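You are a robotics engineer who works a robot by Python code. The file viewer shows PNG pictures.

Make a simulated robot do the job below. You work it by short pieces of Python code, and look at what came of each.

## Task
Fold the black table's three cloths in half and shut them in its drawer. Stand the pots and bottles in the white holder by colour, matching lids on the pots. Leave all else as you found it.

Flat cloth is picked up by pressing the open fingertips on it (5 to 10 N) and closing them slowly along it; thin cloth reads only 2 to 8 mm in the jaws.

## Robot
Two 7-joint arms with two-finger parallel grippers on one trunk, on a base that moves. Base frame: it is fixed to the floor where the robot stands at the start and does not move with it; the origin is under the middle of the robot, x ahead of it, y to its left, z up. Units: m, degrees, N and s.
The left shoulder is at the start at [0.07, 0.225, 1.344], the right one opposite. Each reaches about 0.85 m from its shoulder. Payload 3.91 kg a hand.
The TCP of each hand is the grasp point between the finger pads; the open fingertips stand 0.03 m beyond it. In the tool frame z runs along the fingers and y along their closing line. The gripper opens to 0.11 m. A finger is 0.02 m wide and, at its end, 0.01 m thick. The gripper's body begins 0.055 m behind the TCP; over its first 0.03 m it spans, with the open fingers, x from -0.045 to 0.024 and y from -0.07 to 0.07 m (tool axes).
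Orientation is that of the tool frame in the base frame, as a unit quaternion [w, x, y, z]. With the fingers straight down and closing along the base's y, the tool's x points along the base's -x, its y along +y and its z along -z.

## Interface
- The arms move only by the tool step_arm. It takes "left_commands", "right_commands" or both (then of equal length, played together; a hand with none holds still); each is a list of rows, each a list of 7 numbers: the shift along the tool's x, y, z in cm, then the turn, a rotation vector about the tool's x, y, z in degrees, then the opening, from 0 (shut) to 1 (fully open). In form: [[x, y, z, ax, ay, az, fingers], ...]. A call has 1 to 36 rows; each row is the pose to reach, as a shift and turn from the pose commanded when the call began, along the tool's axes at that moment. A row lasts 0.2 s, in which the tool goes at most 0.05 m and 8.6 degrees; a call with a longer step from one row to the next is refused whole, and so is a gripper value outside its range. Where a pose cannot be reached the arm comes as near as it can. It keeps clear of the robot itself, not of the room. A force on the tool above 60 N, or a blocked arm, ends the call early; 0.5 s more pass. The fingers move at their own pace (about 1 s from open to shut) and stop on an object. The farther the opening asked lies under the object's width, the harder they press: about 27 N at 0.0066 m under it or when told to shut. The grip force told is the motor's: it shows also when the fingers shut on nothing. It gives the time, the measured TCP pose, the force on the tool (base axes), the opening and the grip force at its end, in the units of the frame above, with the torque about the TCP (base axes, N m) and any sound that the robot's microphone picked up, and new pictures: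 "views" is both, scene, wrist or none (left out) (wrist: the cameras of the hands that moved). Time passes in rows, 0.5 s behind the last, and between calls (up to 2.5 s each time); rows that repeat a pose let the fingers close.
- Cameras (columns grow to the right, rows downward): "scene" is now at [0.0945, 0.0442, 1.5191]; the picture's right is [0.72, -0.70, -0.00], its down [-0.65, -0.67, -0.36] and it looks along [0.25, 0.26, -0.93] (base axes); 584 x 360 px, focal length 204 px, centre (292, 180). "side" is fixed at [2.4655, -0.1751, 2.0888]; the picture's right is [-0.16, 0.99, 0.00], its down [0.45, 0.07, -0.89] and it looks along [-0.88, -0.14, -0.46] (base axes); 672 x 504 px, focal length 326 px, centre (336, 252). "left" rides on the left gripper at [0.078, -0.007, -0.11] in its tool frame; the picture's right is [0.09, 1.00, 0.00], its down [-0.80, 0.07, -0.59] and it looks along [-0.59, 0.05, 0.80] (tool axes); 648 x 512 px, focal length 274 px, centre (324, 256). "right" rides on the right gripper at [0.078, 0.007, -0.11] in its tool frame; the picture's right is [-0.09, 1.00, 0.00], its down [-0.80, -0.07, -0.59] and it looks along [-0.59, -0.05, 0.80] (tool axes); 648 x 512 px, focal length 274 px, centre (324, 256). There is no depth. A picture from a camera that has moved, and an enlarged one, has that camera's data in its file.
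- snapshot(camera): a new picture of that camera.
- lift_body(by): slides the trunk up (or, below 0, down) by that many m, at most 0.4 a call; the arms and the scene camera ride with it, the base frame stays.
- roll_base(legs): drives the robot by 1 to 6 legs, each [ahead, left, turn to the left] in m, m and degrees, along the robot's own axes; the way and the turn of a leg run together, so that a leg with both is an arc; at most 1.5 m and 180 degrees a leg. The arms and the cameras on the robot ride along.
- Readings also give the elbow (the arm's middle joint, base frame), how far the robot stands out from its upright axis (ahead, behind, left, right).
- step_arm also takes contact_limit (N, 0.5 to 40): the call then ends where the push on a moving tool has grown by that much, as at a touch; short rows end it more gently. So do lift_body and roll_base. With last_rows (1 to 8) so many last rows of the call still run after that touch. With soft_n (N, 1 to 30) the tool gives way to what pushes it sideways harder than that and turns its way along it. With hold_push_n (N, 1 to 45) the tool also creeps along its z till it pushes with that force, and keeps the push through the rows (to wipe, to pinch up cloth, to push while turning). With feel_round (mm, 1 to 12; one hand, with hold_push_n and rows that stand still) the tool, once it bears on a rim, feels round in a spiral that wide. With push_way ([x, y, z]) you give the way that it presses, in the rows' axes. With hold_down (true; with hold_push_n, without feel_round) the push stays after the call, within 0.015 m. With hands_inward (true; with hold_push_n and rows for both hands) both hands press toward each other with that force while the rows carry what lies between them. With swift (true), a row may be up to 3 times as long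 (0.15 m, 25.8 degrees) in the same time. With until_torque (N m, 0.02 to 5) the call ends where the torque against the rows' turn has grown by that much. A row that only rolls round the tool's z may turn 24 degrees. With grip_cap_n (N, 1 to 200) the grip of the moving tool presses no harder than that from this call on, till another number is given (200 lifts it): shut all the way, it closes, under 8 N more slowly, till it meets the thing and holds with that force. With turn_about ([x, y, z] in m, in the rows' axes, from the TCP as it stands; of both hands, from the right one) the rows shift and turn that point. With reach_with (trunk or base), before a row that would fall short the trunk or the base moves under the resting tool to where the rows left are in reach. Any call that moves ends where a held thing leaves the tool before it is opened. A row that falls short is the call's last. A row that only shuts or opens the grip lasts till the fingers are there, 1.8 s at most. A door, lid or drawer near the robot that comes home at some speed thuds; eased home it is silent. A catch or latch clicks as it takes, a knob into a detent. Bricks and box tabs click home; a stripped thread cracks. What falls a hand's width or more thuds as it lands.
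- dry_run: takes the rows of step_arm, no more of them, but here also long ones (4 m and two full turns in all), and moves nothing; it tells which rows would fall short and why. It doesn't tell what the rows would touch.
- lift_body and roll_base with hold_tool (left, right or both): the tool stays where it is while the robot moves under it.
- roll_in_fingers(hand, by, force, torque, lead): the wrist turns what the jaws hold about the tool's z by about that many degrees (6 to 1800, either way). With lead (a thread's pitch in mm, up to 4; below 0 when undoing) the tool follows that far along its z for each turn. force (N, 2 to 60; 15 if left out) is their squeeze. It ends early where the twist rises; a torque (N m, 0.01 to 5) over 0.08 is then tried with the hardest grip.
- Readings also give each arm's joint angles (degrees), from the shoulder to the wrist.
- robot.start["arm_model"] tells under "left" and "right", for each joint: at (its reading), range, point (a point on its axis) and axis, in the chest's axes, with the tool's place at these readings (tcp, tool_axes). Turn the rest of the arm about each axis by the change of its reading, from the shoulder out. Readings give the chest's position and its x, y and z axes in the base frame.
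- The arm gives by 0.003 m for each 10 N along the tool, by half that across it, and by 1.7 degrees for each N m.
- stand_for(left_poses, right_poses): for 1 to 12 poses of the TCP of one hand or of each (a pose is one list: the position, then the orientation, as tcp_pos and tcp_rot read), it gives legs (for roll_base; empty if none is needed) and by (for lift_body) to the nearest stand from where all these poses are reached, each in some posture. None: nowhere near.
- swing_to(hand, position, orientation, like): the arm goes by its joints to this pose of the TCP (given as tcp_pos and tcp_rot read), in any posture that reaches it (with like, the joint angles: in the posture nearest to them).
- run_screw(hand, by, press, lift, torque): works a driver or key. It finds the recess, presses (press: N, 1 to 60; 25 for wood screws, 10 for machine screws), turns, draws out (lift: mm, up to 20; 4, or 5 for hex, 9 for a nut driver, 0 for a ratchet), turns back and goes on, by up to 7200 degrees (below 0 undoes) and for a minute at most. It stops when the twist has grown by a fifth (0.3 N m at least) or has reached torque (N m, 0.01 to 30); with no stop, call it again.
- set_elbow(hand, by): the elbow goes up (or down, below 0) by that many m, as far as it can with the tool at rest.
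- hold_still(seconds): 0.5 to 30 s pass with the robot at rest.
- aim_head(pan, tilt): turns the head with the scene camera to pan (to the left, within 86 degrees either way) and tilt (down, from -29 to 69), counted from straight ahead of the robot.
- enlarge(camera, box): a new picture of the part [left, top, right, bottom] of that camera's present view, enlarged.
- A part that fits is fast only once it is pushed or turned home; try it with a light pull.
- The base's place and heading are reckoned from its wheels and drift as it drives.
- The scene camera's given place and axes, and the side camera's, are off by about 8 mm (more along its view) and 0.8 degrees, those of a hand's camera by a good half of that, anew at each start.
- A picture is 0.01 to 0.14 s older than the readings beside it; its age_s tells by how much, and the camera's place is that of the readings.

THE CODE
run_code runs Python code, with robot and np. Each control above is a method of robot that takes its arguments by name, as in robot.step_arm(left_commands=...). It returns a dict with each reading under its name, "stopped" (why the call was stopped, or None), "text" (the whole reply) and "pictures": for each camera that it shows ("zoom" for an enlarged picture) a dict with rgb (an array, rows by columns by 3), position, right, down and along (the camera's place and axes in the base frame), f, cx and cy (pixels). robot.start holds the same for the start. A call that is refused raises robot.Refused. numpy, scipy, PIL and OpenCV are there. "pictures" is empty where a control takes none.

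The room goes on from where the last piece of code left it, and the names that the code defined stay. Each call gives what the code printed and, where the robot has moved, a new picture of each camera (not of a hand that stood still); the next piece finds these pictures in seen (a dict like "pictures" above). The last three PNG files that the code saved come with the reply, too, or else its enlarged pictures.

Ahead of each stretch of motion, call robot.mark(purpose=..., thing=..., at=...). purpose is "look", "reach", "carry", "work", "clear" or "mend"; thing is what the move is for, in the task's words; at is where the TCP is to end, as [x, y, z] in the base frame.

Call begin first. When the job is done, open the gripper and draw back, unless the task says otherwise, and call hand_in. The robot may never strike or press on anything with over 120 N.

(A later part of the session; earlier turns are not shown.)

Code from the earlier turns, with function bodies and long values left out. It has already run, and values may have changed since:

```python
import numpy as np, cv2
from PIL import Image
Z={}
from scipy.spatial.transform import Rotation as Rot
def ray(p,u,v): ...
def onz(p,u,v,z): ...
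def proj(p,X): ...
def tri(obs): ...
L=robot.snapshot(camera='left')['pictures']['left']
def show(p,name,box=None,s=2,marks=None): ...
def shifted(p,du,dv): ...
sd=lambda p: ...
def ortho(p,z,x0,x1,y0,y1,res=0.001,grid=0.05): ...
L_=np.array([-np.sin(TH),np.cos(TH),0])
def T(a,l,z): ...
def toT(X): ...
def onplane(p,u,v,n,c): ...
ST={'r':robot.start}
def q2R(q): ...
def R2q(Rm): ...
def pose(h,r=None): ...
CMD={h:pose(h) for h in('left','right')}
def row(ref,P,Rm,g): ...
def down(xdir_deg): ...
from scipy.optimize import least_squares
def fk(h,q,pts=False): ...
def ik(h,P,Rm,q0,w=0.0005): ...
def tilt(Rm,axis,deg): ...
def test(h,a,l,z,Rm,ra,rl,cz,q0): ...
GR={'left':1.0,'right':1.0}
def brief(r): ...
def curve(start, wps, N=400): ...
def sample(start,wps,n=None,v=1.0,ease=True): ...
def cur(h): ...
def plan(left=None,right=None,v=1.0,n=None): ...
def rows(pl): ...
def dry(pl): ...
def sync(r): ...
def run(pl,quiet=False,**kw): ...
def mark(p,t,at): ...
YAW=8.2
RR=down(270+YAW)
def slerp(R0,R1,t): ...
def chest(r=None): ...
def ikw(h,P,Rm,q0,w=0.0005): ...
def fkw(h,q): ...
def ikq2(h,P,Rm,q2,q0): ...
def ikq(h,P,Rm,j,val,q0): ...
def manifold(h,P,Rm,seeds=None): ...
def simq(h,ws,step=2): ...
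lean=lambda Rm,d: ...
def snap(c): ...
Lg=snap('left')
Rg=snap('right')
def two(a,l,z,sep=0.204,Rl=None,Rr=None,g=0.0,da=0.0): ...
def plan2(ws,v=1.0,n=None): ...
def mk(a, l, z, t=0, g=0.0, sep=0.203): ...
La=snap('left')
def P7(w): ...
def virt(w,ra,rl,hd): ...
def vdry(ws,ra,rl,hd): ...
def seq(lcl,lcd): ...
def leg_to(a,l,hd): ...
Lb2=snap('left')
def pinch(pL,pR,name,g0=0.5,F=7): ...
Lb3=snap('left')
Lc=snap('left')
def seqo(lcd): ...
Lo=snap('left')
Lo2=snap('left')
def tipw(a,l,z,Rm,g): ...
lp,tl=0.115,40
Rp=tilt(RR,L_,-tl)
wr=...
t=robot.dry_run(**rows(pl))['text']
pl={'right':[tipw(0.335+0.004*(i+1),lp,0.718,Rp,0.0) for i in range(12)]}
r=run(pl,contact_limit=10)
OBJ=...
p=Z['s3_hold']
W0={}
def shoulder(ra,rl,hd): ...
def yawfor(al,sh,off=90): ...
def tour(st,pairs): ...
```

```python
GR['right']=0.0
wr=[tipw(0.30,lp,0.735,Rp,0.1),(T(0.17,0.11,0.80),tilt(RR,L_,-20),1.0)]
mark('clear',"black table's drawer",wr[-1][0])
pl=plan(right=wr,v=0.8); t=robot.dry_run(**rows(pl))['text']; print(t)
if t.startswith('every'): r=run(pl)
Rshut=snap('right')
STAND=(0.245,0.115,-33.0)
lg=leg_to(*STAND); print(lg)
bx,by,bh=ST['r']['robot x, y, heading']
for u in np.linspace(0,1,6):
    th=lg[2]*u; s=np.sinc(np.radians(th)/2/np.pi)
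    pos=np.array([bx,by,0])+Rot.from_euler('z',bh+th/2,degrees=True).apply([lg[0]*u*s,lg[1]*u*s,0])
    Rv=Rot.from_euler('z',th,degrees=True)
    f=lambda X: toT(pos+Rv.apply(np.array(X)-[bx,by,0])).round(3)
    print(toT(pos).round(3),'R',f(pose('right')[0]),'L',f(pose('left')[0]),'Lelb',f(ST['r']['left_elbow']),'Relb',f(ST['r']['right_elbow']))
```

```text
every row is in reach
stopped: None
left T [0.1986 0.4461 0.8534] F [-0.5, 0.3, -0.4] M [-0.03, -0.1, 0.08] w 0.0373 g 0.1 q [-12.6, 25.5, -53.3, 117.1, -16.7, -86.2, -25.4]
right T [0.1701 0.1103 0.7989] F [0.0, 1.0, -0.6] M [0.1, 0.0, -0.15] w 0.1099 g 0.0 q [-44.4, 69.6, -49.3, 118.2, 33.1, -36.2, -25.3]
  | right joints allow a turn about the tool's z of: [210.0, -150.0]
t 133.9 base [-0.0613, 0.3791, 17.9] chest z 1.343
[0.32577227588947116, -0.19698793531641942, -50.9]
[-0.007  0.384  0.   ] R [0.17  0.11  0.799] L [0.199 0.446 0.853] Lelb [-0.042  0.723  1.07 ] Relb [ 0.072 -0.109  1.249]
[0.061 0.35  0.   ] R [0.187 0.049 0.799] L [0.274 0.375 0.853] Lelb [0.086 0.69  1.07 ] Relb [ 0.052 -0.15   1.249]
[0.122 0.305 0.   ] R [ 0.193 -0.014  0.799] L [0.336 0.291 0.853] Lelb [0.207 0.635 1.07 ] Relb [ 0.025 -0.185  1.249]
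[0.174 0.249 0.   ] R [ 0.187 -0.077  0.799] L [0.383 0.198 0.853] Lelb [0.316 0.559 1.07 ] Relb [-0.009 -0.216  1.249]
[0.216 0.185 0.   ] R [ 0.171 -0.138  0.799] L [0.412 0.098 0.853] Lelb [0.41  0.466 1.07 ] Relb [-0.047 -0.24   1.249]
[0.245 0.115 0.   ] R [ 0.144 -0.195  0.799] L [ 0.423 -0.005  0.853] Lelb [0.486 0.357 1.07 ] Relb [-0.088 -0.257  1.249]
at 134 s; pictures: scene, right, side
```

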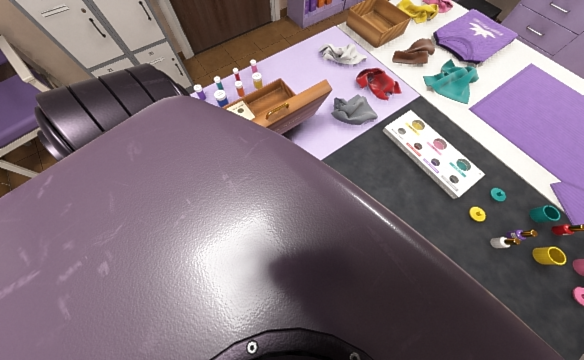

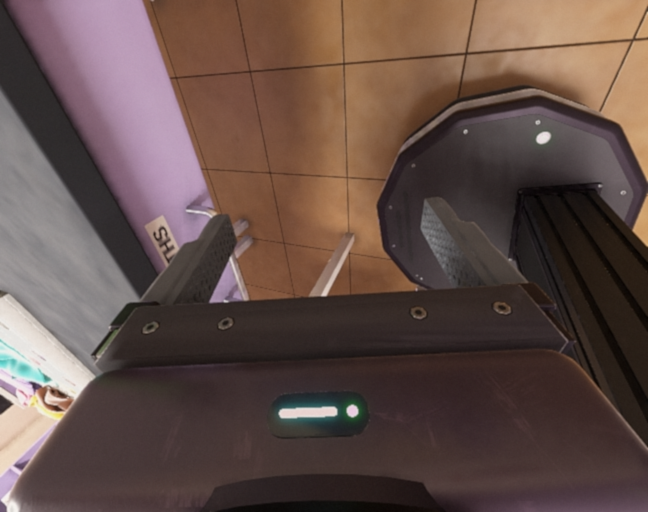

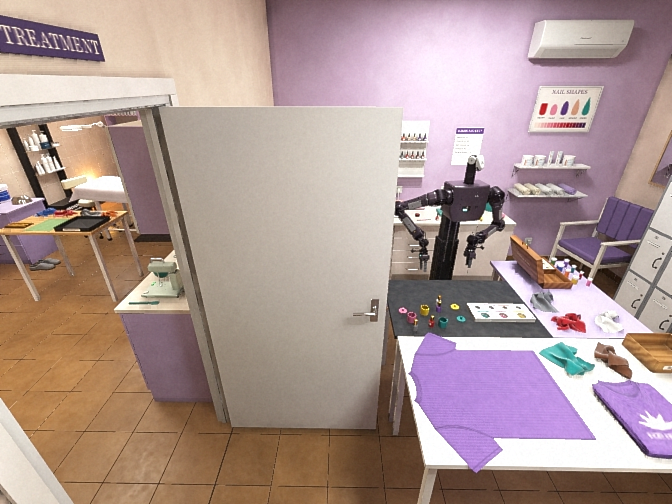

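```python
zs=robot.enlarge(camera='scene',box=[220,65,350,145])['pictures']['zoom']
zd=robot.enlarge(camera='side',box=[480,215,592,299])['pictures']['zoom']
```

```text
at 134 s; pictures: 211_zoom.png, 212_zoom.png
```

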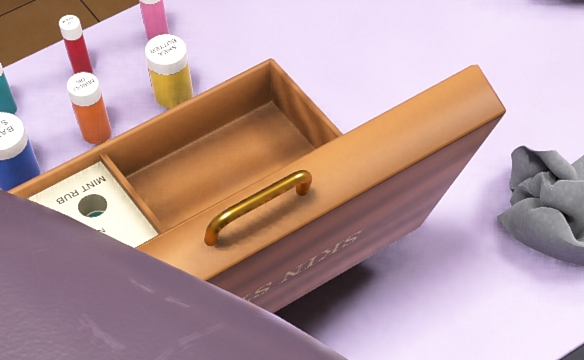

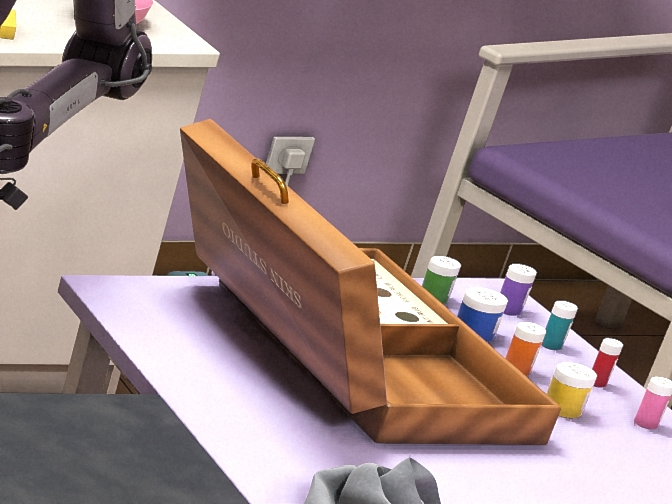

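```python
X,e=tri([(zs,506,112),(sd(zd),338,273)]); print('far top outer',toT(X),e)
print('near top outer',toT(onz(sd(zd),180,128,X[2])))
print('edge pt',toT(onz(zs,205,281,X[2])))
print(toT(tri([(zs,303,192),(sd(zd),285,202)])[0]),toT(tri([(zs,211,242),(sd(zd),255,177)])[0]))
```

```text
far top outer [0.4645 0.7783 1.0282] [0.0024 0.0024]
near top outer [0.0706 0.7815 1.0282]
edge pt [0.2173 0.7758 1.0282]
[0.3055 0.7954 1.0373] [0.2345 0.7954 1.0364]
at 134 s; pictures: none, as the robot has not moved
```

```python
bx,by,bh=ST['r']['robot x, y, heading']
Rb_=Rot.from_euler('z',bh,degrees=True)
P=np.array([bx,by,0])+Rb_.apply([0.41,0.12,0.925]); Rm=down(bh+88)
mid=(np.array([bx,by,0])+Rb_.apply([0.31,0.075,0.885]),tilt(slerp(CMD['left'][1],Rm,0.5),L_,-5),0.5)
pl=plan(left=[mid,(P,Rm,0.65)],v=0.8); t=robot.dry_run(**rows(pl))['text']; print(t,toT(P)); simq('left',pl['left'],3)
mark('reach','yellow pot',T(0.748,-0.011,0.86))
if t.startswith('every'):
    r=run(pl); print('elbow',toT(r['left_elbow']))
    if toT(r['left_elbow'])[1]<0.66 and not r['stopped']:
        r=robot.roll_base(legs=[leg_to(*STAND)]); sync(r); brief(r); print(toT(np.r_[r['robot x, y, heading'][:2],0]))
```

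```text
every row is in reach [0.3773 0.5713 0.925 ]
   left [0.213 0.458 0.859] [-15.  24. -47. 118. -18. -87. -29.] [-0.05  0.71  1.07] 
   left [0.295 0.516 0.888] [-18.  11. -25. 117. -22. -91. -46.] [-0.06  0.65  1.06] 
   left [0.368 0.565 0.92 ] [  -6.   -4.  -11.  109.  -22. -104.  -61.] [0.02 0.59 1.04] 
   left [0.377 0.571 0.925] [  -4.   -5.   -9.  107.  -21. -105.  -62.] [0.03 0.59 1.04] 
stopped: None
left T [0.3773 0.5712 0.9244] F [-0.6, 0.9, -0.1] M [-0.29, -0.29, -0.08] w 0.0702 g 0.1 q [-4.6, -5.3, -8.9, 108.1, -22.9, -105.0, -61.1]
right T [0.1705 0.1104 0.7987] F [0.3, 1.4, -0.6] M [0.04, 0.04, -0.14] w 0.1099 g 0.0 q [-44.4, 69.5, -49.4, 118.1, 33.2, -36.1, -25.5]
  | left joints allow a turn about the tool's z of: [30.0, -30.0]
t 136.0 base [-0.0613, 0.3791, 17.9] chest z 1.343
elbow [0.0261 0.5883 1.044 ]
stopped: None
left T [ 0.6259 -0.0529  0.9247] F [-0.8, 0.5, 0.7] M [-0.11, -0.12, -0.01] w 0.0702 g 0.0 q [-4.5, -5.3, -9.0, 108.0, -22.9, -105.1, -61.1]
right T [ 0.14   -0.1924  0.7986] F [0.0, -0.6, -1.0] M [0.19, -0.21, -0.02] w 0.1099 g 0.1 q [-44.4, 69.5, -49.4, 118.1, 33.3, -36.1, -25.4]
t 139.2 base [0.214, 0.1532, -32.2] chest z 1.343
[0.2337 0.1211 0.    ]
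at 139 s; pictures: scene, right, left, side
```

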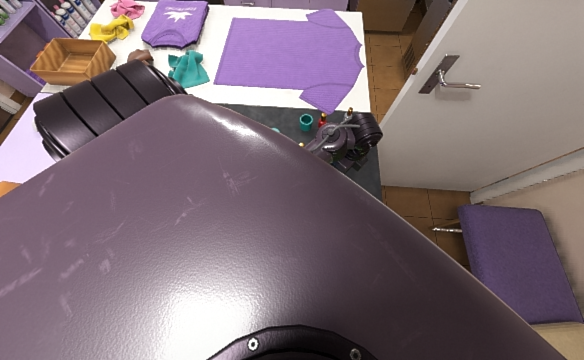

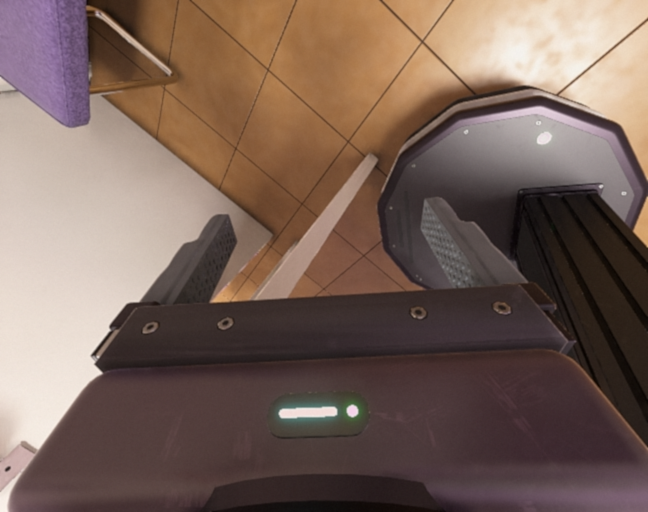

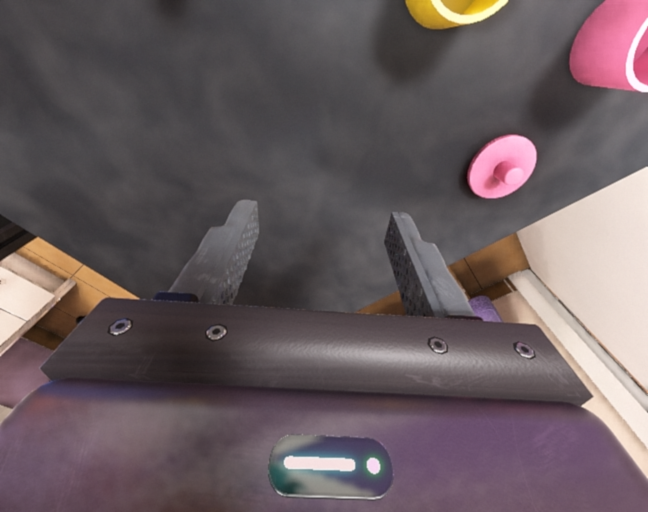

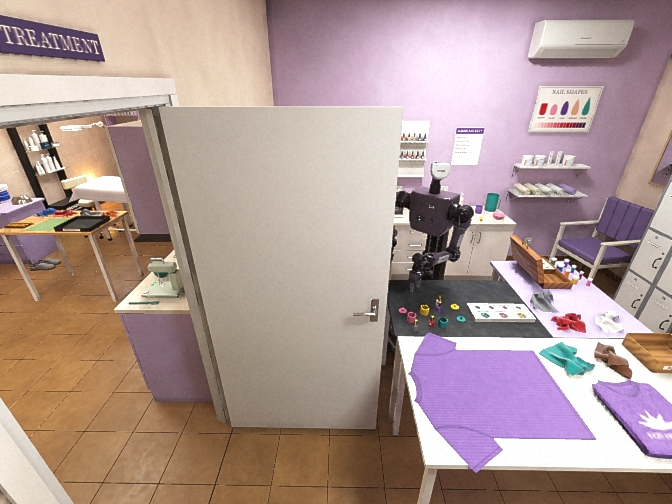

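```python
def lsnap(box=None):
    p=(robot.snapshot(camera='left')['pictures']['left'] if box is None else robot.enlarge(camera='left',box=box)['pictures']['zoom'])
    p=dict(p); p['tool']=pose('left'); return p
V=[lsnap()]
z1=lsnap([210,180,318,265]); z2=lsnap([350,190,458,275])
print({k:v for k,v in V[0].items() if k!='rgb'})
P0,R0=V[0]['tool']; print(R0.T@(V[0]['position']-P0),R0.T@V[0]['right'],R0.T@V[0]['down'],R0.T@V[0]['along'])
Image.fromarray(np.hstack([z1['rgb'],z2['rgb']])).save('tips.png')
print(z1['f'],z1['cx'],z1['cy'],z2['f'],z2['cx'],z2['cy'])
ims=[]
for p in (L,Lg,La):
    ims.append(cv2.resize(np.ascontiguousarray(p['rgb'][180:260,190:460]),None,fx=5,fy=5,interpolation=cv2.INTER_CUBIC))
Image.fromarray(np.vstack(ims)).save('tips2.png')
```

```text
{'position': array([0.6644, 0.1059, 1.0342]), 'right': array([ 0.8759, -0.4825,  0.0041]), 'down': array([-0.3894, -0.7017,  0.5966]), 'along': array([-0.285 , -0.5242, -0.8025]), 'f': 274.5, 'cx': 324.0, 'cy': 256.0, 'age_s': 0.035, 'tool': (array([0.627 , 0.0369, 0.9247]), array([[ 0.5562,  0.831 ,  0.0036],
       [ 0.831 , -0.5562, -0.0026],
       [-0.0001,  0.0045, -1.    ]]))}
[ 0.0781 -0.0068 -0.1095] [0.0862 0.9963 0.0003] [-0.7998  0.0694 -0.5962] [-0.5941  0.0511  0.8028]
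1646.9 684.0 457.0 1646.9 -156.0 397.0
at 139 s; pictures: tips.png, tips2.png
```

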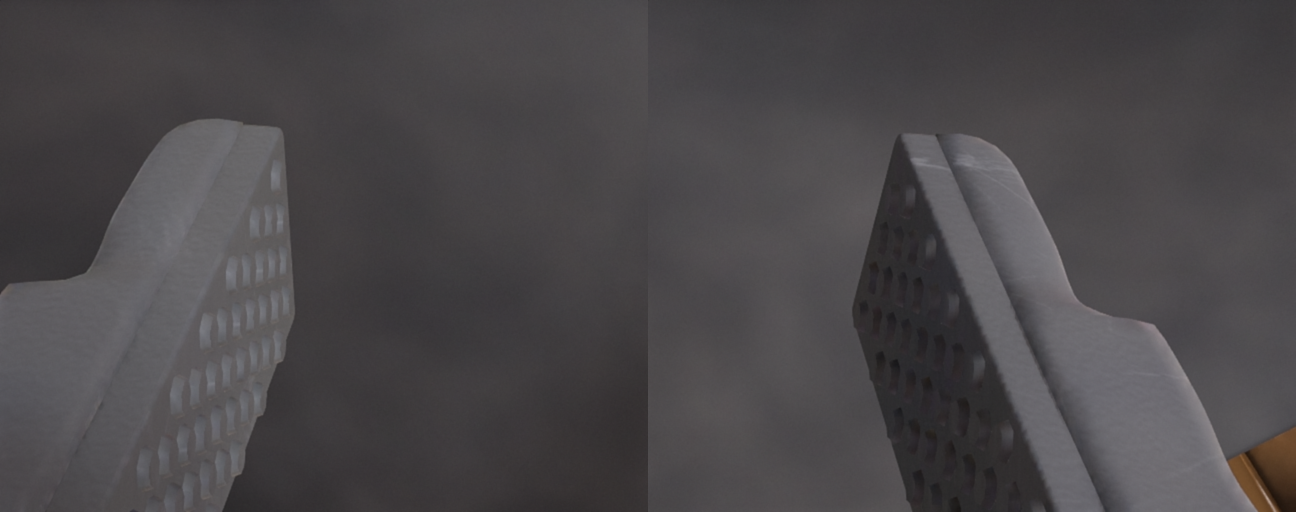

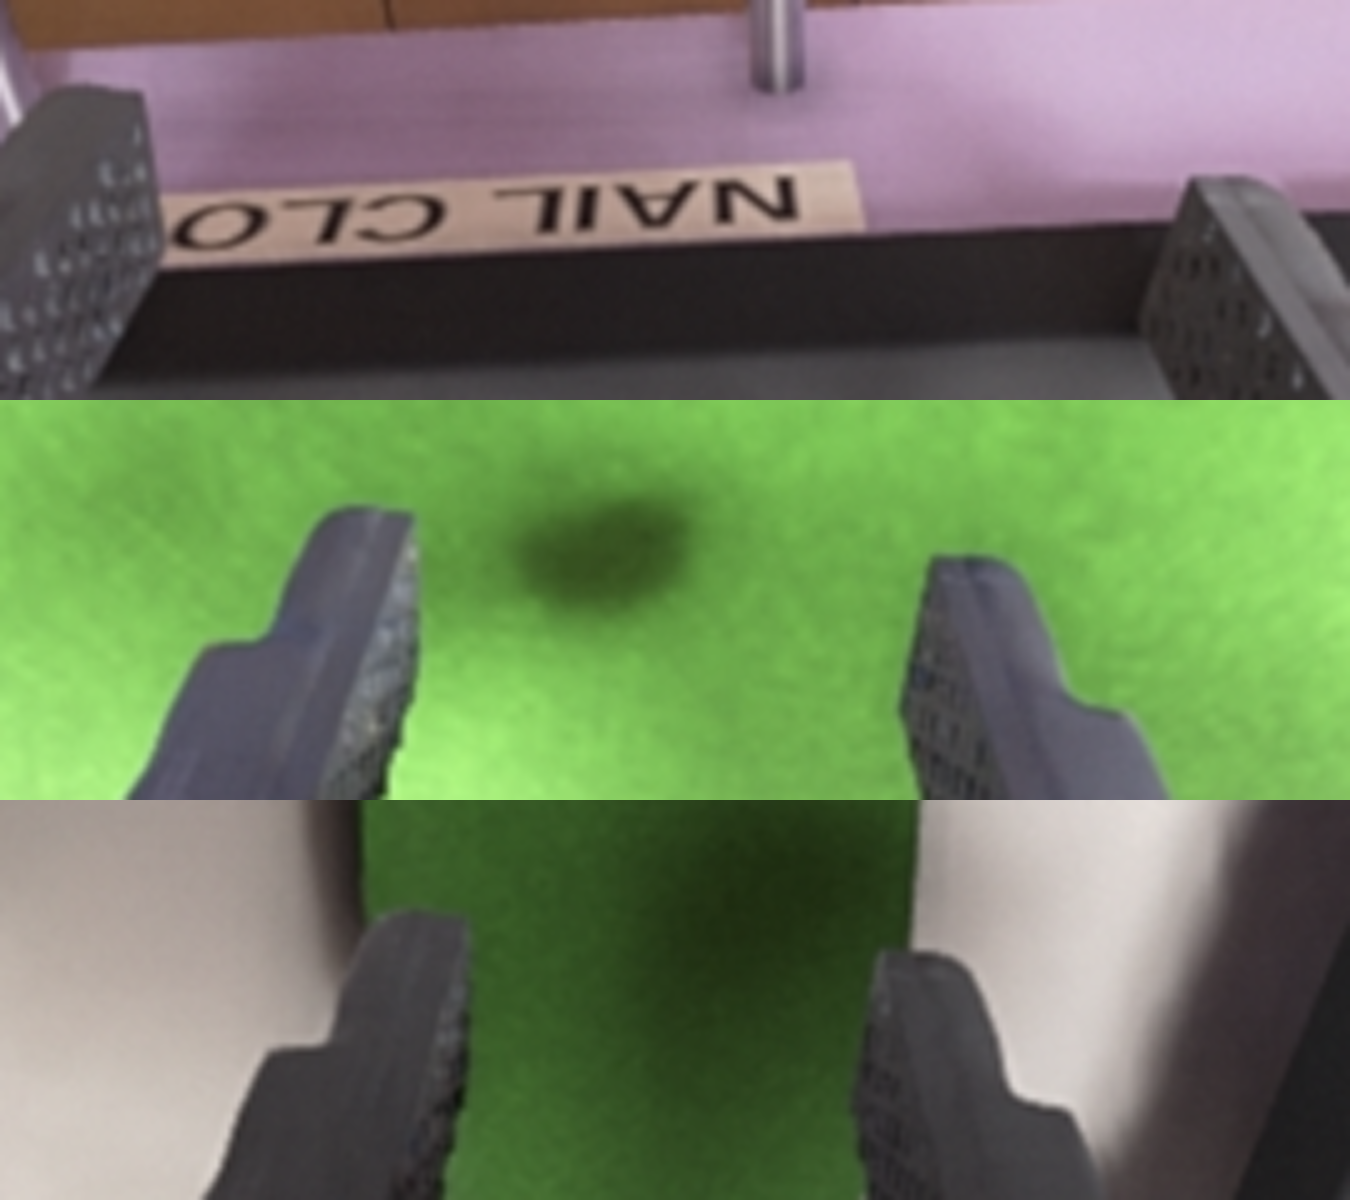

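```python
def camM(p): return np.stack([p['right'],p['down'],p['along']],1)
Mt=R0.T@camM(V[0]); ct=R0.T@(V[0]['position']-P0)
u_,_,vt=np.linalg.svd(Mt); Mt=u_@vt
def corr(p,x):
    # x: dt (camera axes), dr (camera axes)
    M=camM(p); q=dict(p); q['position']=np.array(p['position'])+M@x[:3]; M2=M@Rot.from_rotvec(x[3:6]).as_matrix()
    q['right'],q['down'],q['along']=M2[:,0],M2[:,1],M2[:,2]; return q
toolcam={'position':ct,'right':Mt[:,0],'down':Mt[:,1],'along':Mt[:,2],'f':274.5,'cx':324.,'cy':256.}
TIPS=[(0.0702,1,-1,257.2,201.0,.3),(0.0702,-1,-1,259.0,232.8,.6),(0.0702,1,1,392.3,212.0,.3),(0.0702,-1,1,384.0,242.3,.6),
      (0.1099,1,-1,218.2,198.4,.5),(0.1099,-1,-1,223,231,1),(0.1099,1,1,428.2,215.4,.5),(0.1099,-1,1,417.6,245,1),
      (0.0534,1,-1,272.6,202.6,.5),(0.0534,1,1,376.2,211.4,.5),(0.0423,1,-1,283.4,203.2,.5),(0.0423,1,1,366.2,210,.5)]
PT=[([(L,19,299),(Lg,120,125)],0.8025),([(L,71.5,293.5),(Lg,80,37),(La,466,302)],0.8025),([(Lb2,101,68),(Lb3,167,51),(Lc,471,274)],0.8025),([(Lb2,545,128),(Lb3,489,95)],0.8025)]
def base_res(x):
    r=list(x[:2]/0.004)+[x[2]/0.008]+list(x[3:6]/np.radians(0.45))+[(x[6]-0.0098)/0.0005,(x[7]-0.0297)/0.0007,x[8]/0.002]
    c=corr(toolcam,x)
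    for w,sx,sy,u,v,s in TIPS: r+=list((proj(c,[sx*x[6],sy*(w/2+x[8]),x[7]])-[u,v])/s)
    for obs,z in PT:
        X=np.array([onz(corr(p,x),u,v,z)[:2] for p,u,v in obs]); r+=list(((X-X.mean(0))/0.001).ravel())
    return np.array(r)
s=least_squares(base_res,np.r_[np.zeros(6),0.01,0.03,0.0008],x_scale=1e-3); XC=s.x
print(XC[:3]*1000,np.degrees(XC[3:6]),XC[6:]); print(s.fun.round(1))
C=lambda p: corr(p,XC)
print('cloth length',np.linalg.norm(onz(C(Lg),120,125,.8025)-onz(C(Lg),532,174,.8025)),np.linalg.norm(onz(Rg,144,178,.8025)-onz(Rg,514,157,.8025)))
print('pink lid',toT(onz(C(V[0]),502,166,0.812)),'knob',toT(onz(C(V[0]),514,176,0.827)))
```

```text
[ 1.533  -1.3504  6.3471] [ 0.0023 -0.448  -0.1719] [0.0098 0.0291 0.001 ]
[ 0.4 -0.3  0.8  0.  -1.  -0.4  0.  -0.9  0.5 -1.1  0.7 -0.   0.2 -0.9  0.3  0.4  0.1  0.8 -0.5  0.6 -0.7  0.1 -0.8  0.2 -0.1  0.6 -0.2  0.8 -1.1  0.1  0.3
  0.3  0.1 -0.8 -0.   0.8  0.   0.  -0.4 -0.9 -0.6  0.8  1.  -0.1  0.1  0.3 -0.7 -0.2  0.6 -1.1  0.5  1.1 -0.5]
cloth length 0.2512980591749632 0.2481111746211727
pink lid [ 0.7398 -0.1347  0.812 ] knob [ 0.74  -0.138  0.827]
at 139 s; pictures: none, as the robot has not moved
```

```python
bx,by,bh=ST['r']['robot x, y, heading']; SH=shoulder(*toT([bx,by,0])[:2],bh); print(SH)
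for k in OBJ: OBJ[k]=np.array(OBJ[k])+[0.004,0.005]
def at(al,z,g,yaw=None): return (T(al[0],al[1],z),down(yawfor(al,SH) if yaw is None else yaw),g)
def go(wps,v=1.0,n=None,pre=(),post=(),quiet=False,**kw):
    pl=plan(left=wps,v=v,n=n)
    pl['left']=[(CMD['left'][0],CMD['left'][1],g) for g in pre]+pl['left']+[(wps[-1][0],wps[-1][1],g) for g in post]
    t=robot.dry_run(**rows(pl))['text']
    if not t.startswith('every'): print('NOT RUN',t); return None
    r=run(pl,quiet=True,**kw)
    print('stop',r['stopped'],'| T',toT(r['left_tcp_pos']).round(4),'err mm',((toT(r['left_tcp_pos'])-toT(wps[-1][0]))*1000).round(1),'F',r['left_contact_force'],'w',r['left_width'],'g',r['left_grasp_force'],'q',r['left_joint angles'],'t',r['time_s'],[l for l in r['text'].split('\n') if 'heard' in l])
    return r
mark('reach','yellow pot',at(OBJ['yellow pot'],0.86,0)[0])
r=go([at(OBJ['yellow pot'],0.925,0.65)],v=0.7)
V.append(lsnap())
```

```text
[0.4328 0.2471]
stop None | T [ 0.7521 -0.0061  0.9247] err mm [ 0.1 -0.1 -0.3] F [-2.0, 0.5, 1.0] w 0.0702 g 0.1 q [7.1, -4.8, 10.0, 97.4, -23.5, -104.8, -75.0] t 140.8 []
at 141 s; pictures: scene, left, side
```

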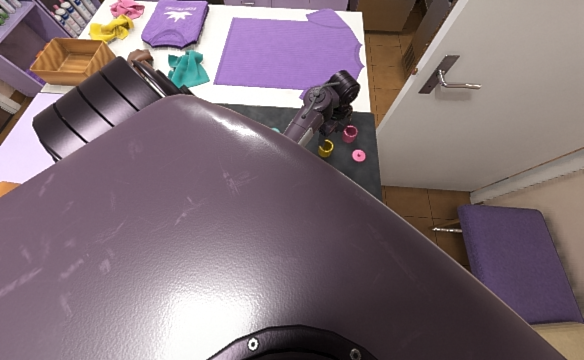

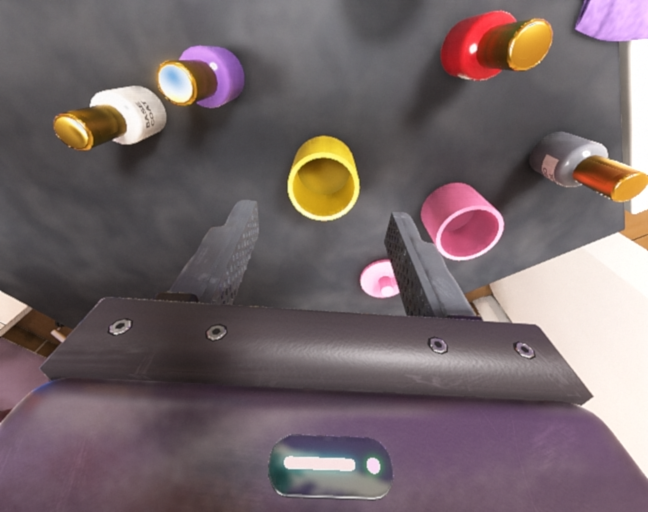

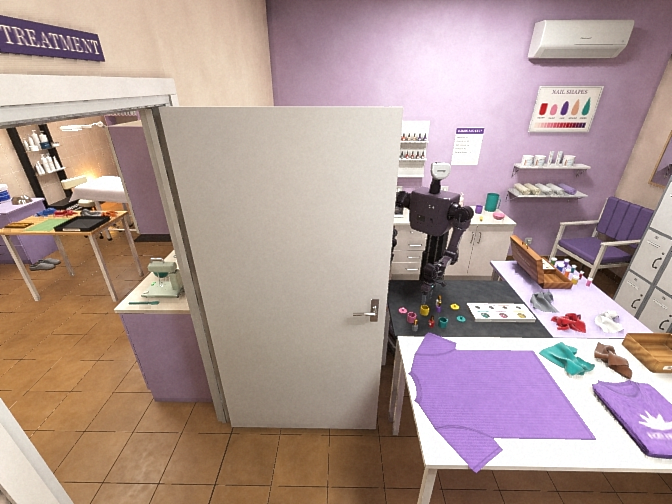

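```python
from scipy.ndimage import map_coordinates, gaussian_filter
def circ(c,z,r,ang): ang=np.asarray(ang); return np.stack([c[0]+r*np.cos(ang),c[1]+r*np.sin(ang),np.full(ang.shape,z)],-1)
def edges(p,c,z,r,ang,win=0.003,sig=1.5,sign=0,chan=None):
    # radial search for the strongest colour edge near a horizontal circle (c in base xy); returns pixels, strength
    im=gaussian_filter(p['rgb'].astype(float),(sig,sig,0))
    if chan is not None: im=chan(im)[...,None]
    rs=np.linspace(r-win,r+win,61); out=[]
    for a in ang:
        P=np.stack([c[0]+rs*np.cos(a),c[1]+rs*np.sin(a),np.full(rs.shape,z)],-1); uv=proj(p,P)
        if uv.min()<2 or uv[:,0].max()>im.shape[1]-2 or uv[:,1].max()>im.shape[0]-2: continue
        pr=np.stack([map_coordinates(im[...,k],[uv[:,1]-.5,uv[:,0]-.5],order=1) for k in range(im.shape[2])],-1)
        d=np.gradient(pr,axis=0); g=np.linalg.norm(d,axis=1) if sign==0 else sign*d.sum(1)
        i=int(np.argmax(g[2:-2]))+2
        w=np.clip(g[max(0,i-4):i+5]-0.6*g[i],0,None); 
        if w.sum()<=0: continue
        out.append(np.r_[(uv[max(0,i-4):i+5]*w[:,None]).sum(0)/w.sum(),g[i]])
    return np.array(out)
def fitc(p,E,z,r=None):
    X=np.array([onz(p,u,v,z)[:2] for u,v in E[:,:2]])
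    x0=np.r_[X.mean(0),np.linalg.norm(X-X.mean(0),axis=1).mean()]
    f=(lambda x:np.linalg.norm(X-x[:2],axis=1)-x[2]) if r is None else (lambda x:np.r_[np.linalg.norm(X-x[:2],axis=1)-r,x[2]-r])
    s=least_squares(f,x0,loss='cauchy',f_scale=0.0002,x_scale=1e-3); return s.x[:2],s.x[2],np.median(np.abs(s.fun))
def zoomat(X,half=54):
    u,v=proj(C(lsnap()),X); u=float(np.clip(u,half,648-half)); hv=half*512/648; v=float(np.clip(v,hv,512-hv))
    return lsnap([int(u-half),int(v-hv),int(u-half)+2*half,int(v-hv)+int(round(2*hv))])
def draw(p,circles=(),pts=(),name=None):
    im=np.ascontiguousarray(p['rgb']).copy()
    for c,z,r,col in circles:
        uv=proj(p,circ(c,z,r,np.linspace(0,2*np.pi,60)))
        for q in uv: cv2.circle(im,(int(q[0]*16-8),int(q[1]*16-8)),14,col,-1,cv2.LINE_AA,4)
    for q in pts: cv2.circle(im,(int(q[0]*16-8),int(q[1]*16-8)),14,(0,0,255),-1,cv2.LINE_AA,4)
    if name: Image.fromarray(im).save(name)
    return im
zy=zoomat(T(*OBJ['yellow pot'],0.83),66)
p=C(zy); c0=onz(C(V[-1]),324,187,0.845)[:2]
E=edges(p,c0,0.845,0.024,np.radians(np.arange(0,360,4)),win=0.0025)
for z in(0.84,0.845,0.85): c,rr,e=fitc(p,E,z); print(z,toT(np.r_[c,0]),rr,e)
c,rr,e=fitc(p,E,0.845)
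draw(p,[(c,0.845,rr,(255,0,0)),(c,0.8015,rr,(0,255,255))],E,'a.png')
```

```text
0.84 [ 0.7494 -0.0087  0.    ] 0.025712756242332057 4.798382433946098e-05
0.845 [ 0.7506 -0.007   0.    ] 0.025030156221620647 4.692677036862575e-05
0.85 [ 0.7518 -0.0053  0.    ] 0.024347554651149444 4.586852402213744e-05
at 141 s; pictures: a.png
```

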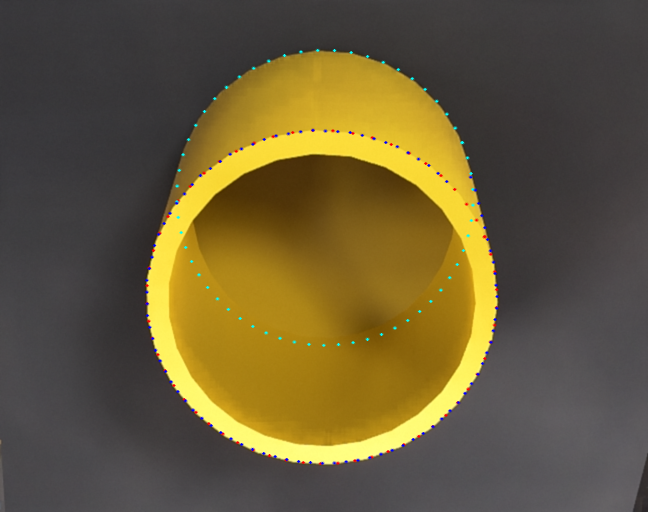

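```python
YP=c.copy()
ang=np.radians(np.arange(0,360,6))
def wellfit(p,uv,z,r,win=0.003,sig=0.8):
    c0=onz(p,*uv,z)[:2]
    for w in(win,win/2):
        E=edges(p,c0,z,r,ang,win=w,sig=sig); c0,r,e=fitc(p,E,z)
    return c0,r,e,E
Ea=wellfit(C(Lo),(613,270),0.828,0.0155)[3]; Eb=wellfit(C(Lo2),(559,166),0.828,0.0155)[3]; Ey=wellfit(C(Lo2),(613,186),0.828,0.026)[3]
for z in(0.822,0.825,0.828,0.831):
    a=fitc(C(Lo),Ea,z); b=fitc(C(Lo2),Eb,z); y=fitc(C(Lo2),Ey,z); print(z,toT(np.r_[a[0],0]),round(a[1],4),toT(np.r_[b[0],0]),round(b[1],4),'yellow',toT(np.r_[y[0],0]),round(y[1],4))
p=C(V[-1])
for nm,uv in {'white':(73,130),'purple':(178,81),'red':(529,44),'grey':(630,186)}.items(): print(nm,[toT(onz(p,*uv,z))[:2] for z in(0.87,0.875)],OBJ[nm])
c2=wellfit(p,(470,235),0.845,0.025); print('pink pot',toT(np.r_[c2[0],0]),c2[1])
show(Lo2,'a.png',[420,80,648,330],3)
```

```text
0.822 [0.7273 0.5793 0.    ] 0.017 [0.7255 0.5807 0.    ] 0.0165 yellow [0.8041 0.5625 0.    ] 0.0259
0.825 [0.7231 0.5814 0.    ] 0.0166 [0.7221 0.5816 0.    ] 0.0163 yellow [0.7997 0.5636 0.    ] 0.0256
0.828 [0.7189 0.5835 0.    ] 0.0163 [0.7188 0.5825 0.    ] 0.0161 yellow [0.7954 0.5648 0.    ] 0.0253
0.831 [0.7147 0.5855 0.    ] 0.016 [0.7154 0.5834 0.    ] 0.0159 yellow [0.791  0.5659 0.    ] 0.025
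white [array([0.6623, 0.1041]), array([0.6665, 0.1026])] [0.662 0.106]
purple [array([0.7282, 0.0872]), array([0.7303, 0.0862])] [0.727 0.089]
red [array([0.873 , 0.0078]), array([0.8706, 0.0093])] [0.87  0.011]
grey [array([ 0.9102, -0.0975]), array([ 0.9066, -0.0927])] [ 0.907 -0.094]
pink pot [ 0.8249 -0.1029  0.    ] 0.02341859238312376
at 141 s; pictures: a.png
```

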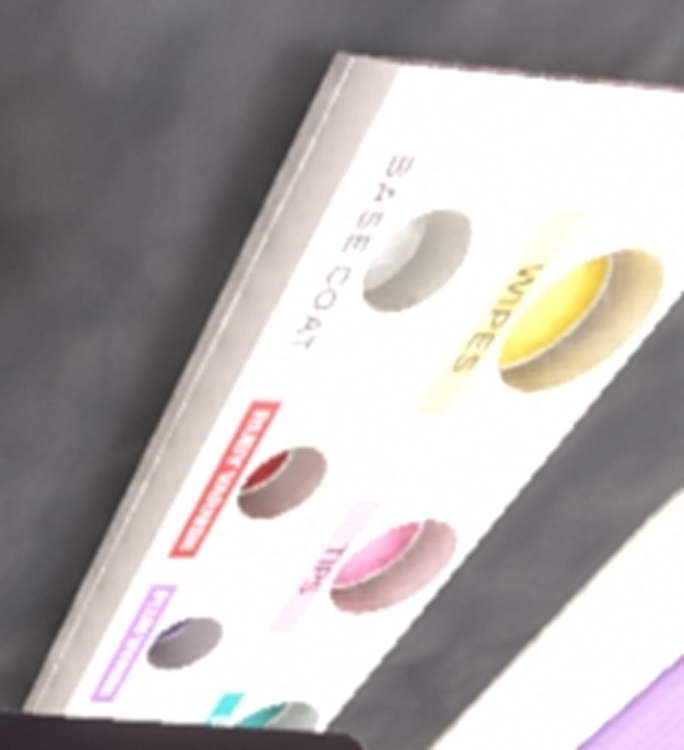

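```python
OBJ['yellow pot']=toT(np.r_[YP,0])[:2]
OBJ.update({'white':np.array([0.664,0.1035]),'purple':np.array([0.729,0.087]),'red':np.array([0.872,0.0085]),'grey':np.array([0.909,-0.096]),'pink pot':np.array([0.824,-0.102])})
WELL={k:np.array(v)+[0.010,0.002] for k,v in W0.items()}
w=at(OBJ['yellow pot'],0.858,0.62)
r=go([w],v=0.5)
print('tilt',Rot.from_matrix(pose('left')[1]@w[1].T).as_rotvec(degrees=True))
r=run({'left':[(w[0],w[1],0.0)]},grip_cap_n=15)
V.append(lsnap())
```

```text
stop None | T [ 0.7507 -0.0069  0.858 ] err mm [0.1 0.1 0. ] F [-0.3, 1.2, 0.8] w 0.0672 g 0.1 q [5.4, -1.0, 7.1, 88.2, -23.2, -93.7, -72.2] t 142.0 []
tilt [-0.0569  0.0994  0.0355]
stopped: None
left T [ 0.751  -0.0071  0.8581] F [-0.1, -0.1, 0.3] M [-0.09, -0.11, 0.05] w 0.0488 g 12.8 q [5.5, -0.9, 7.1, 88.1, -23.2, -93.7, -72.2]
right T [ 0.1399 -0.1922  0.7986] F [0.0, -0.5, -0.7] M [0.18, -0.21, -0.01] w 0.1099 g 0.2 q [-44.5, 69.5, -49.4, 118.1, 33.3, -36.0, -25.4]
  | left joints allow a turn about the tool's z of: [150.0, -330.0]
t 143.7 base [0.214, 0.1531, -32.2] chest z 1.343
at 144 s; pictures: scene, left, side
```

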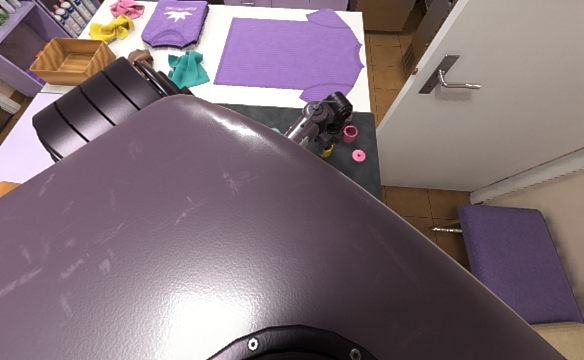

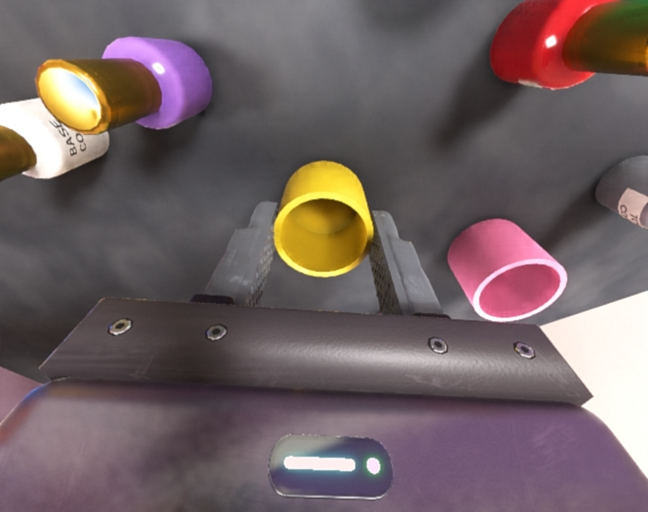

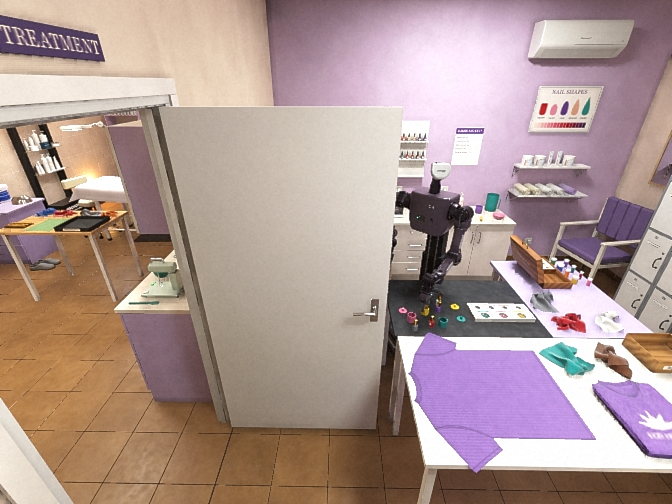

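```python
zy2=zoomat(T(*OBJ['yellow pot'],0.835),78); p=C(zy2)
E=edges(p,YP,0.845,0.025,np.radians(np.arange(0,360,4)),win=0.0015); c,rr,e=fitc(p,E,0.845); print('in grip',toT(np.r_[c,0]),rr,e)
def short(al,d=0.03): Rm=down(yawfor(al,SH)); return toT(T(al[0],al[1],0)-d*Rm[:,0])[:2]
wy=WELL['yellow']
wps=[at(OBJ['yellow pot'],0.90,0),at(OBJ['yellow pot']+[0.015,0.02],0.945,0),at((0.80,0.17),0.945,0),at((0.815,0.36),0.93,0),at(short(wy),0.925,0,yawfor(wy,SH))]
mark('carry','yellow pot',at(wy,0.864,0)[0])
r=go(wps,v=0.8)
V.append(lsnap())
```

```text
in grip [ 0.7509 -0.007   0.    ] 0.02524073182831162 5.201799689046223e-05
stop None | T [0.8188 0.5479 0.9235] err mm [ 0.1 -0.  -1.5] F [0.2, -0.6, -0.4] w 0.0488 g 13.2 q [5.3, 21.3, 79.4, 78.0, -7.0, -100.2, -81.5] t 149.0 []
at 149 s; pictures: scene, left, side, 232_zoom.png
```

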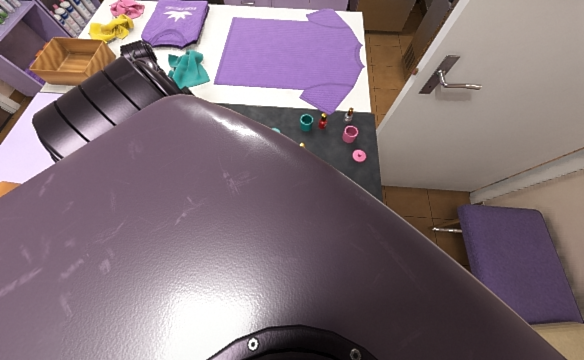

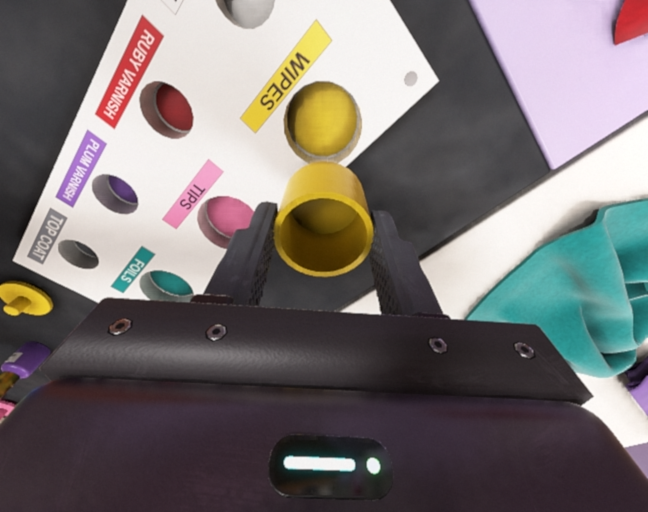

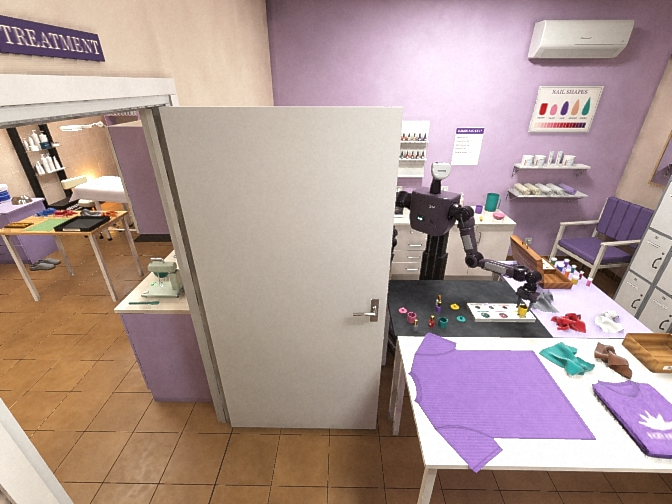

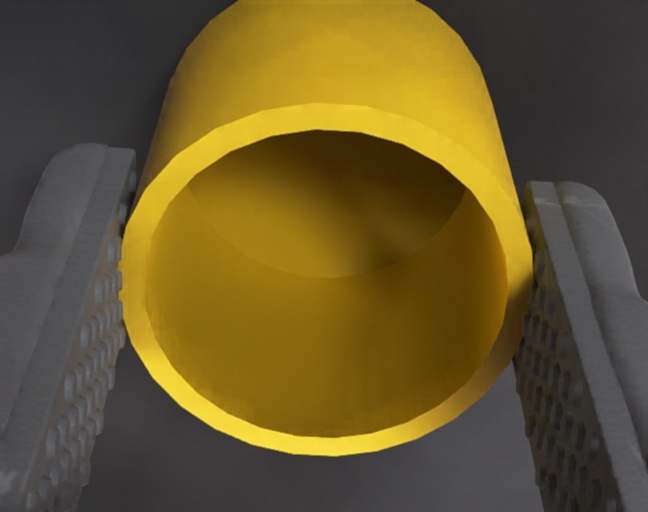

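```python
ZH=0.828
pv=C(V[-1]); WOBS={}
ims=[]
def measure_well(nm,c0,r0,angs=None,half=54,z=None):
    z=ZH if z is None else z
    zp=zoomat(np.r_[c0[:2],z],half); p=C(zp); a=np.radians(np.arange(0,360,4)) if angs is None else angs
    c=np.array(c0[:2]); rr=r0
    for w in(0.003,0.0012):
        E=edges(p,c,z,rr,a,win=w); c,rr,e=fitc(p,E,z)
    X=np.array([onz(p,u,v,z)[:2] for u,v in E[:,:2]]); ok=np.abs(np.linalg.norm(X-c,axis=1)-rr)<0.0004
    WOBS.setdefault(nm,[]).append((zp,E[ok]))
    print(nm,toT(np.r_[c,0])[:2],'r %.4f'%rr,'med %.5f'%e,'inl',ok.sum(),'/',len(ok))
    return c,rr,draw(p,[(c,z,rr,(255,0,0))],E[ok])
for nm,uv,r0 in[('yellow',(323,122),0.026),('red',(167,109),0.016),('purple',(115,193),0.016),('grey',(78,254),0.016),('pink',(229,222),0.026)]:
    c,rr,im=measure_well(nm,onz(pv,*uv,ZH),r0); ims.append(im)
    if nm=='yellow': cy_=c
Image.fromarray(np.vstack([np.hstack(ims[:2]),np.hstack([ims[2],ims[4]])])).save('a.png')
```

```text
yellow [0.7915 0.5712] r 0.0262 med 0.00009 inl 70 / 72
red [0.7144 0.5037] r 0.0169 med 0.00006 inl 90 / 90
purple [0.7149 0.4191] r 0.0169 med 0.00005 inl 90 / 90
grey [0.7154 0.3342] r 0.0169 med 0.00006 inl 90 / 90
pink [0.7922 0.4621] r 0.0262 med 0.00014 inl 70 / 90
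at 149 s; pictures: a.png
```

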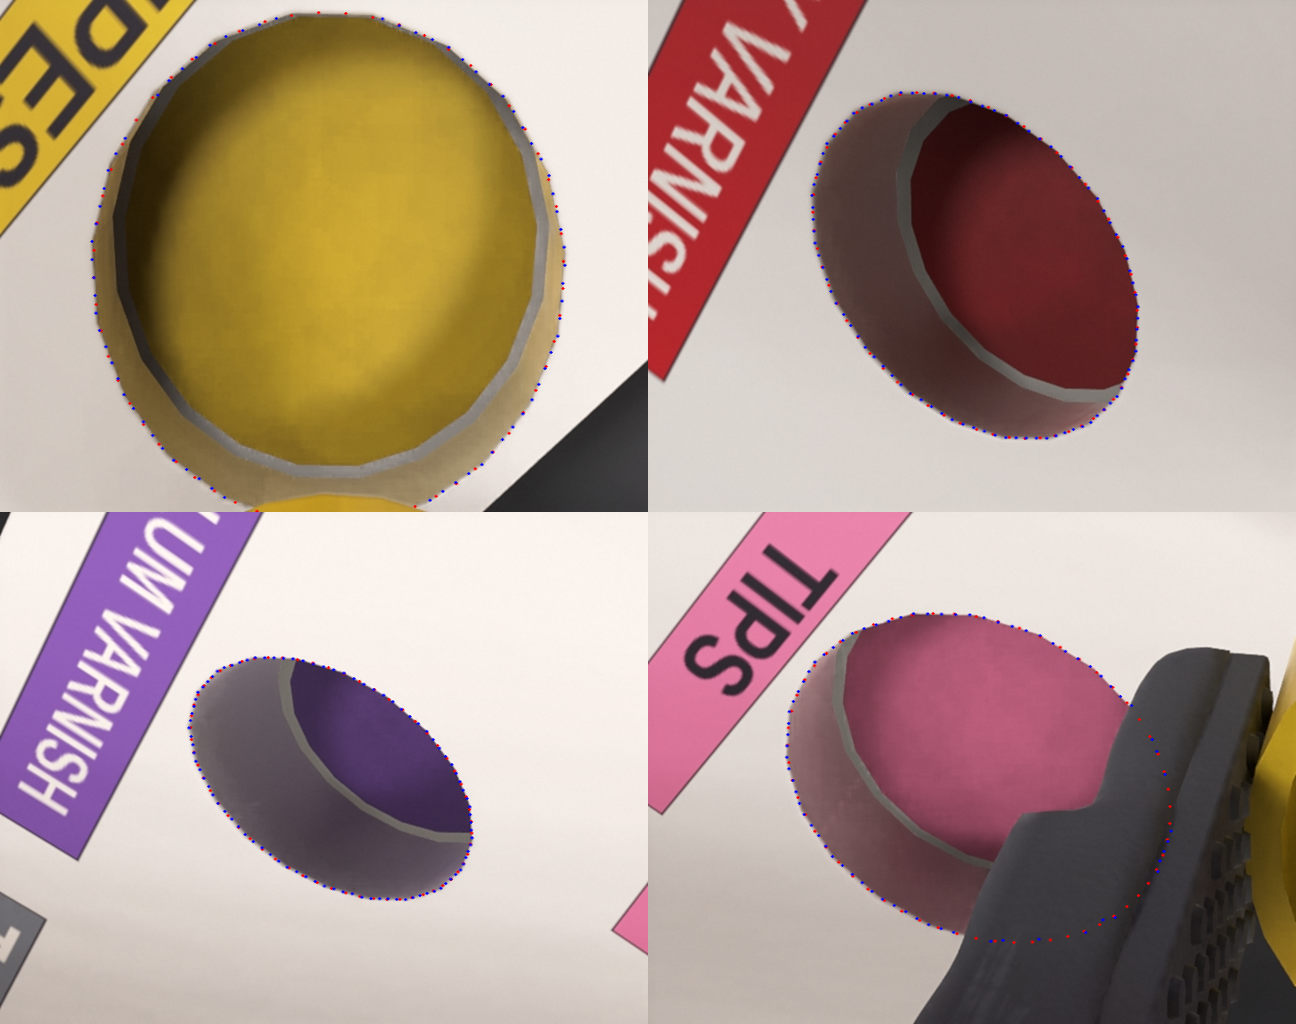

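```python
def intool(p):
    # camera data re-expressed in a z-up frame attached to the tool (x, -y, -z)
    P,Rm=p['tool']; F=Rm@np.diag([1,-1,-1.]); q=dict(p)
    q['position']=F.T@(p['position']-P)
    for k in('right','down','along'): q[k]=F.T@p[k]
    return q
def held_circle(zt,r,angs,half=78,c0=(0,0),win=0.002,fix=False,show_=None):
    P,Rm=pose('left'); zp=zoomat(P+Rm@np.array([0.005,0,zt]),half); p=intool(C(zp)); c=np.array(c0,float); rr=r
    for w in(win,0.001):
        E=edges(p,c,-zt,rr,np.radians(angs),win=w); c,rr,e=fitc(p,E,-zt,r if fix else None)
    if show_: draw(p,[(c,-zt,rr,(255,0,0))],E,show_)
    return np.array([c[0],-c[1],zt]),rr,e
top=held_circle(0.013,0.025,np.arange(0,360,4)); bot=held_circle(0.0565,0.025,np.arange(-65,66,3),fix=True)
print(top,bot)
WELL['yellow']=toT(np.r_[cy_,0])[:2]
def place_pose(wal,foot,zfoot,yaw=None,g=0.0):
    Rm=down(yawfor(wal,SH) if yaw is None else yaw); return (T(wal[0],wal[1],zfoot)-Rm@foot,Rm,g)
foot=np.r_[(top[0][:2]+bot[0][:2])/2,0.0565]
w=place_pose(WELL['yellow'],foot,ZH+0.005)
r=go([(w[0]+[0,0,0.02],w[1],0),w],v=0.5)
```

```text
Traceback (most recent call last):
  File "code68", line 14, in <module>
    top=held_circle(0.013,0.025,np.arange(0,360,4)); bot=held_circle(0.0565,0.025,np.arange(-65,66,3),fix=True)
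                                                         ~~~~~~~~~~~^^^^^^^^^^^^^^^^^^^^^^^^^^^^^^^^^^^^^^^^^^^
  File "code68", line 11, in held_circle
    E=edges(p,c,-zt,rr,np.radians(angs),win=w); c,rr,e=fitc(p,E,-zt,r if fix else None)
                                                       ~~~~^^^^^^^^^^^^^^^^^^^^^^^^^^^^
  File "code63", line 20, in fitc
    X=np.array([onz(p,u,v,z)[:2] for u,v in E[:,:2]])
                                            ~^^^^^^
IndexError: too many indices for array: array is 1-dimensional, but 2 were indexed
at 149 s; pictures: 248_zoom.png, 250_zoom.png
```

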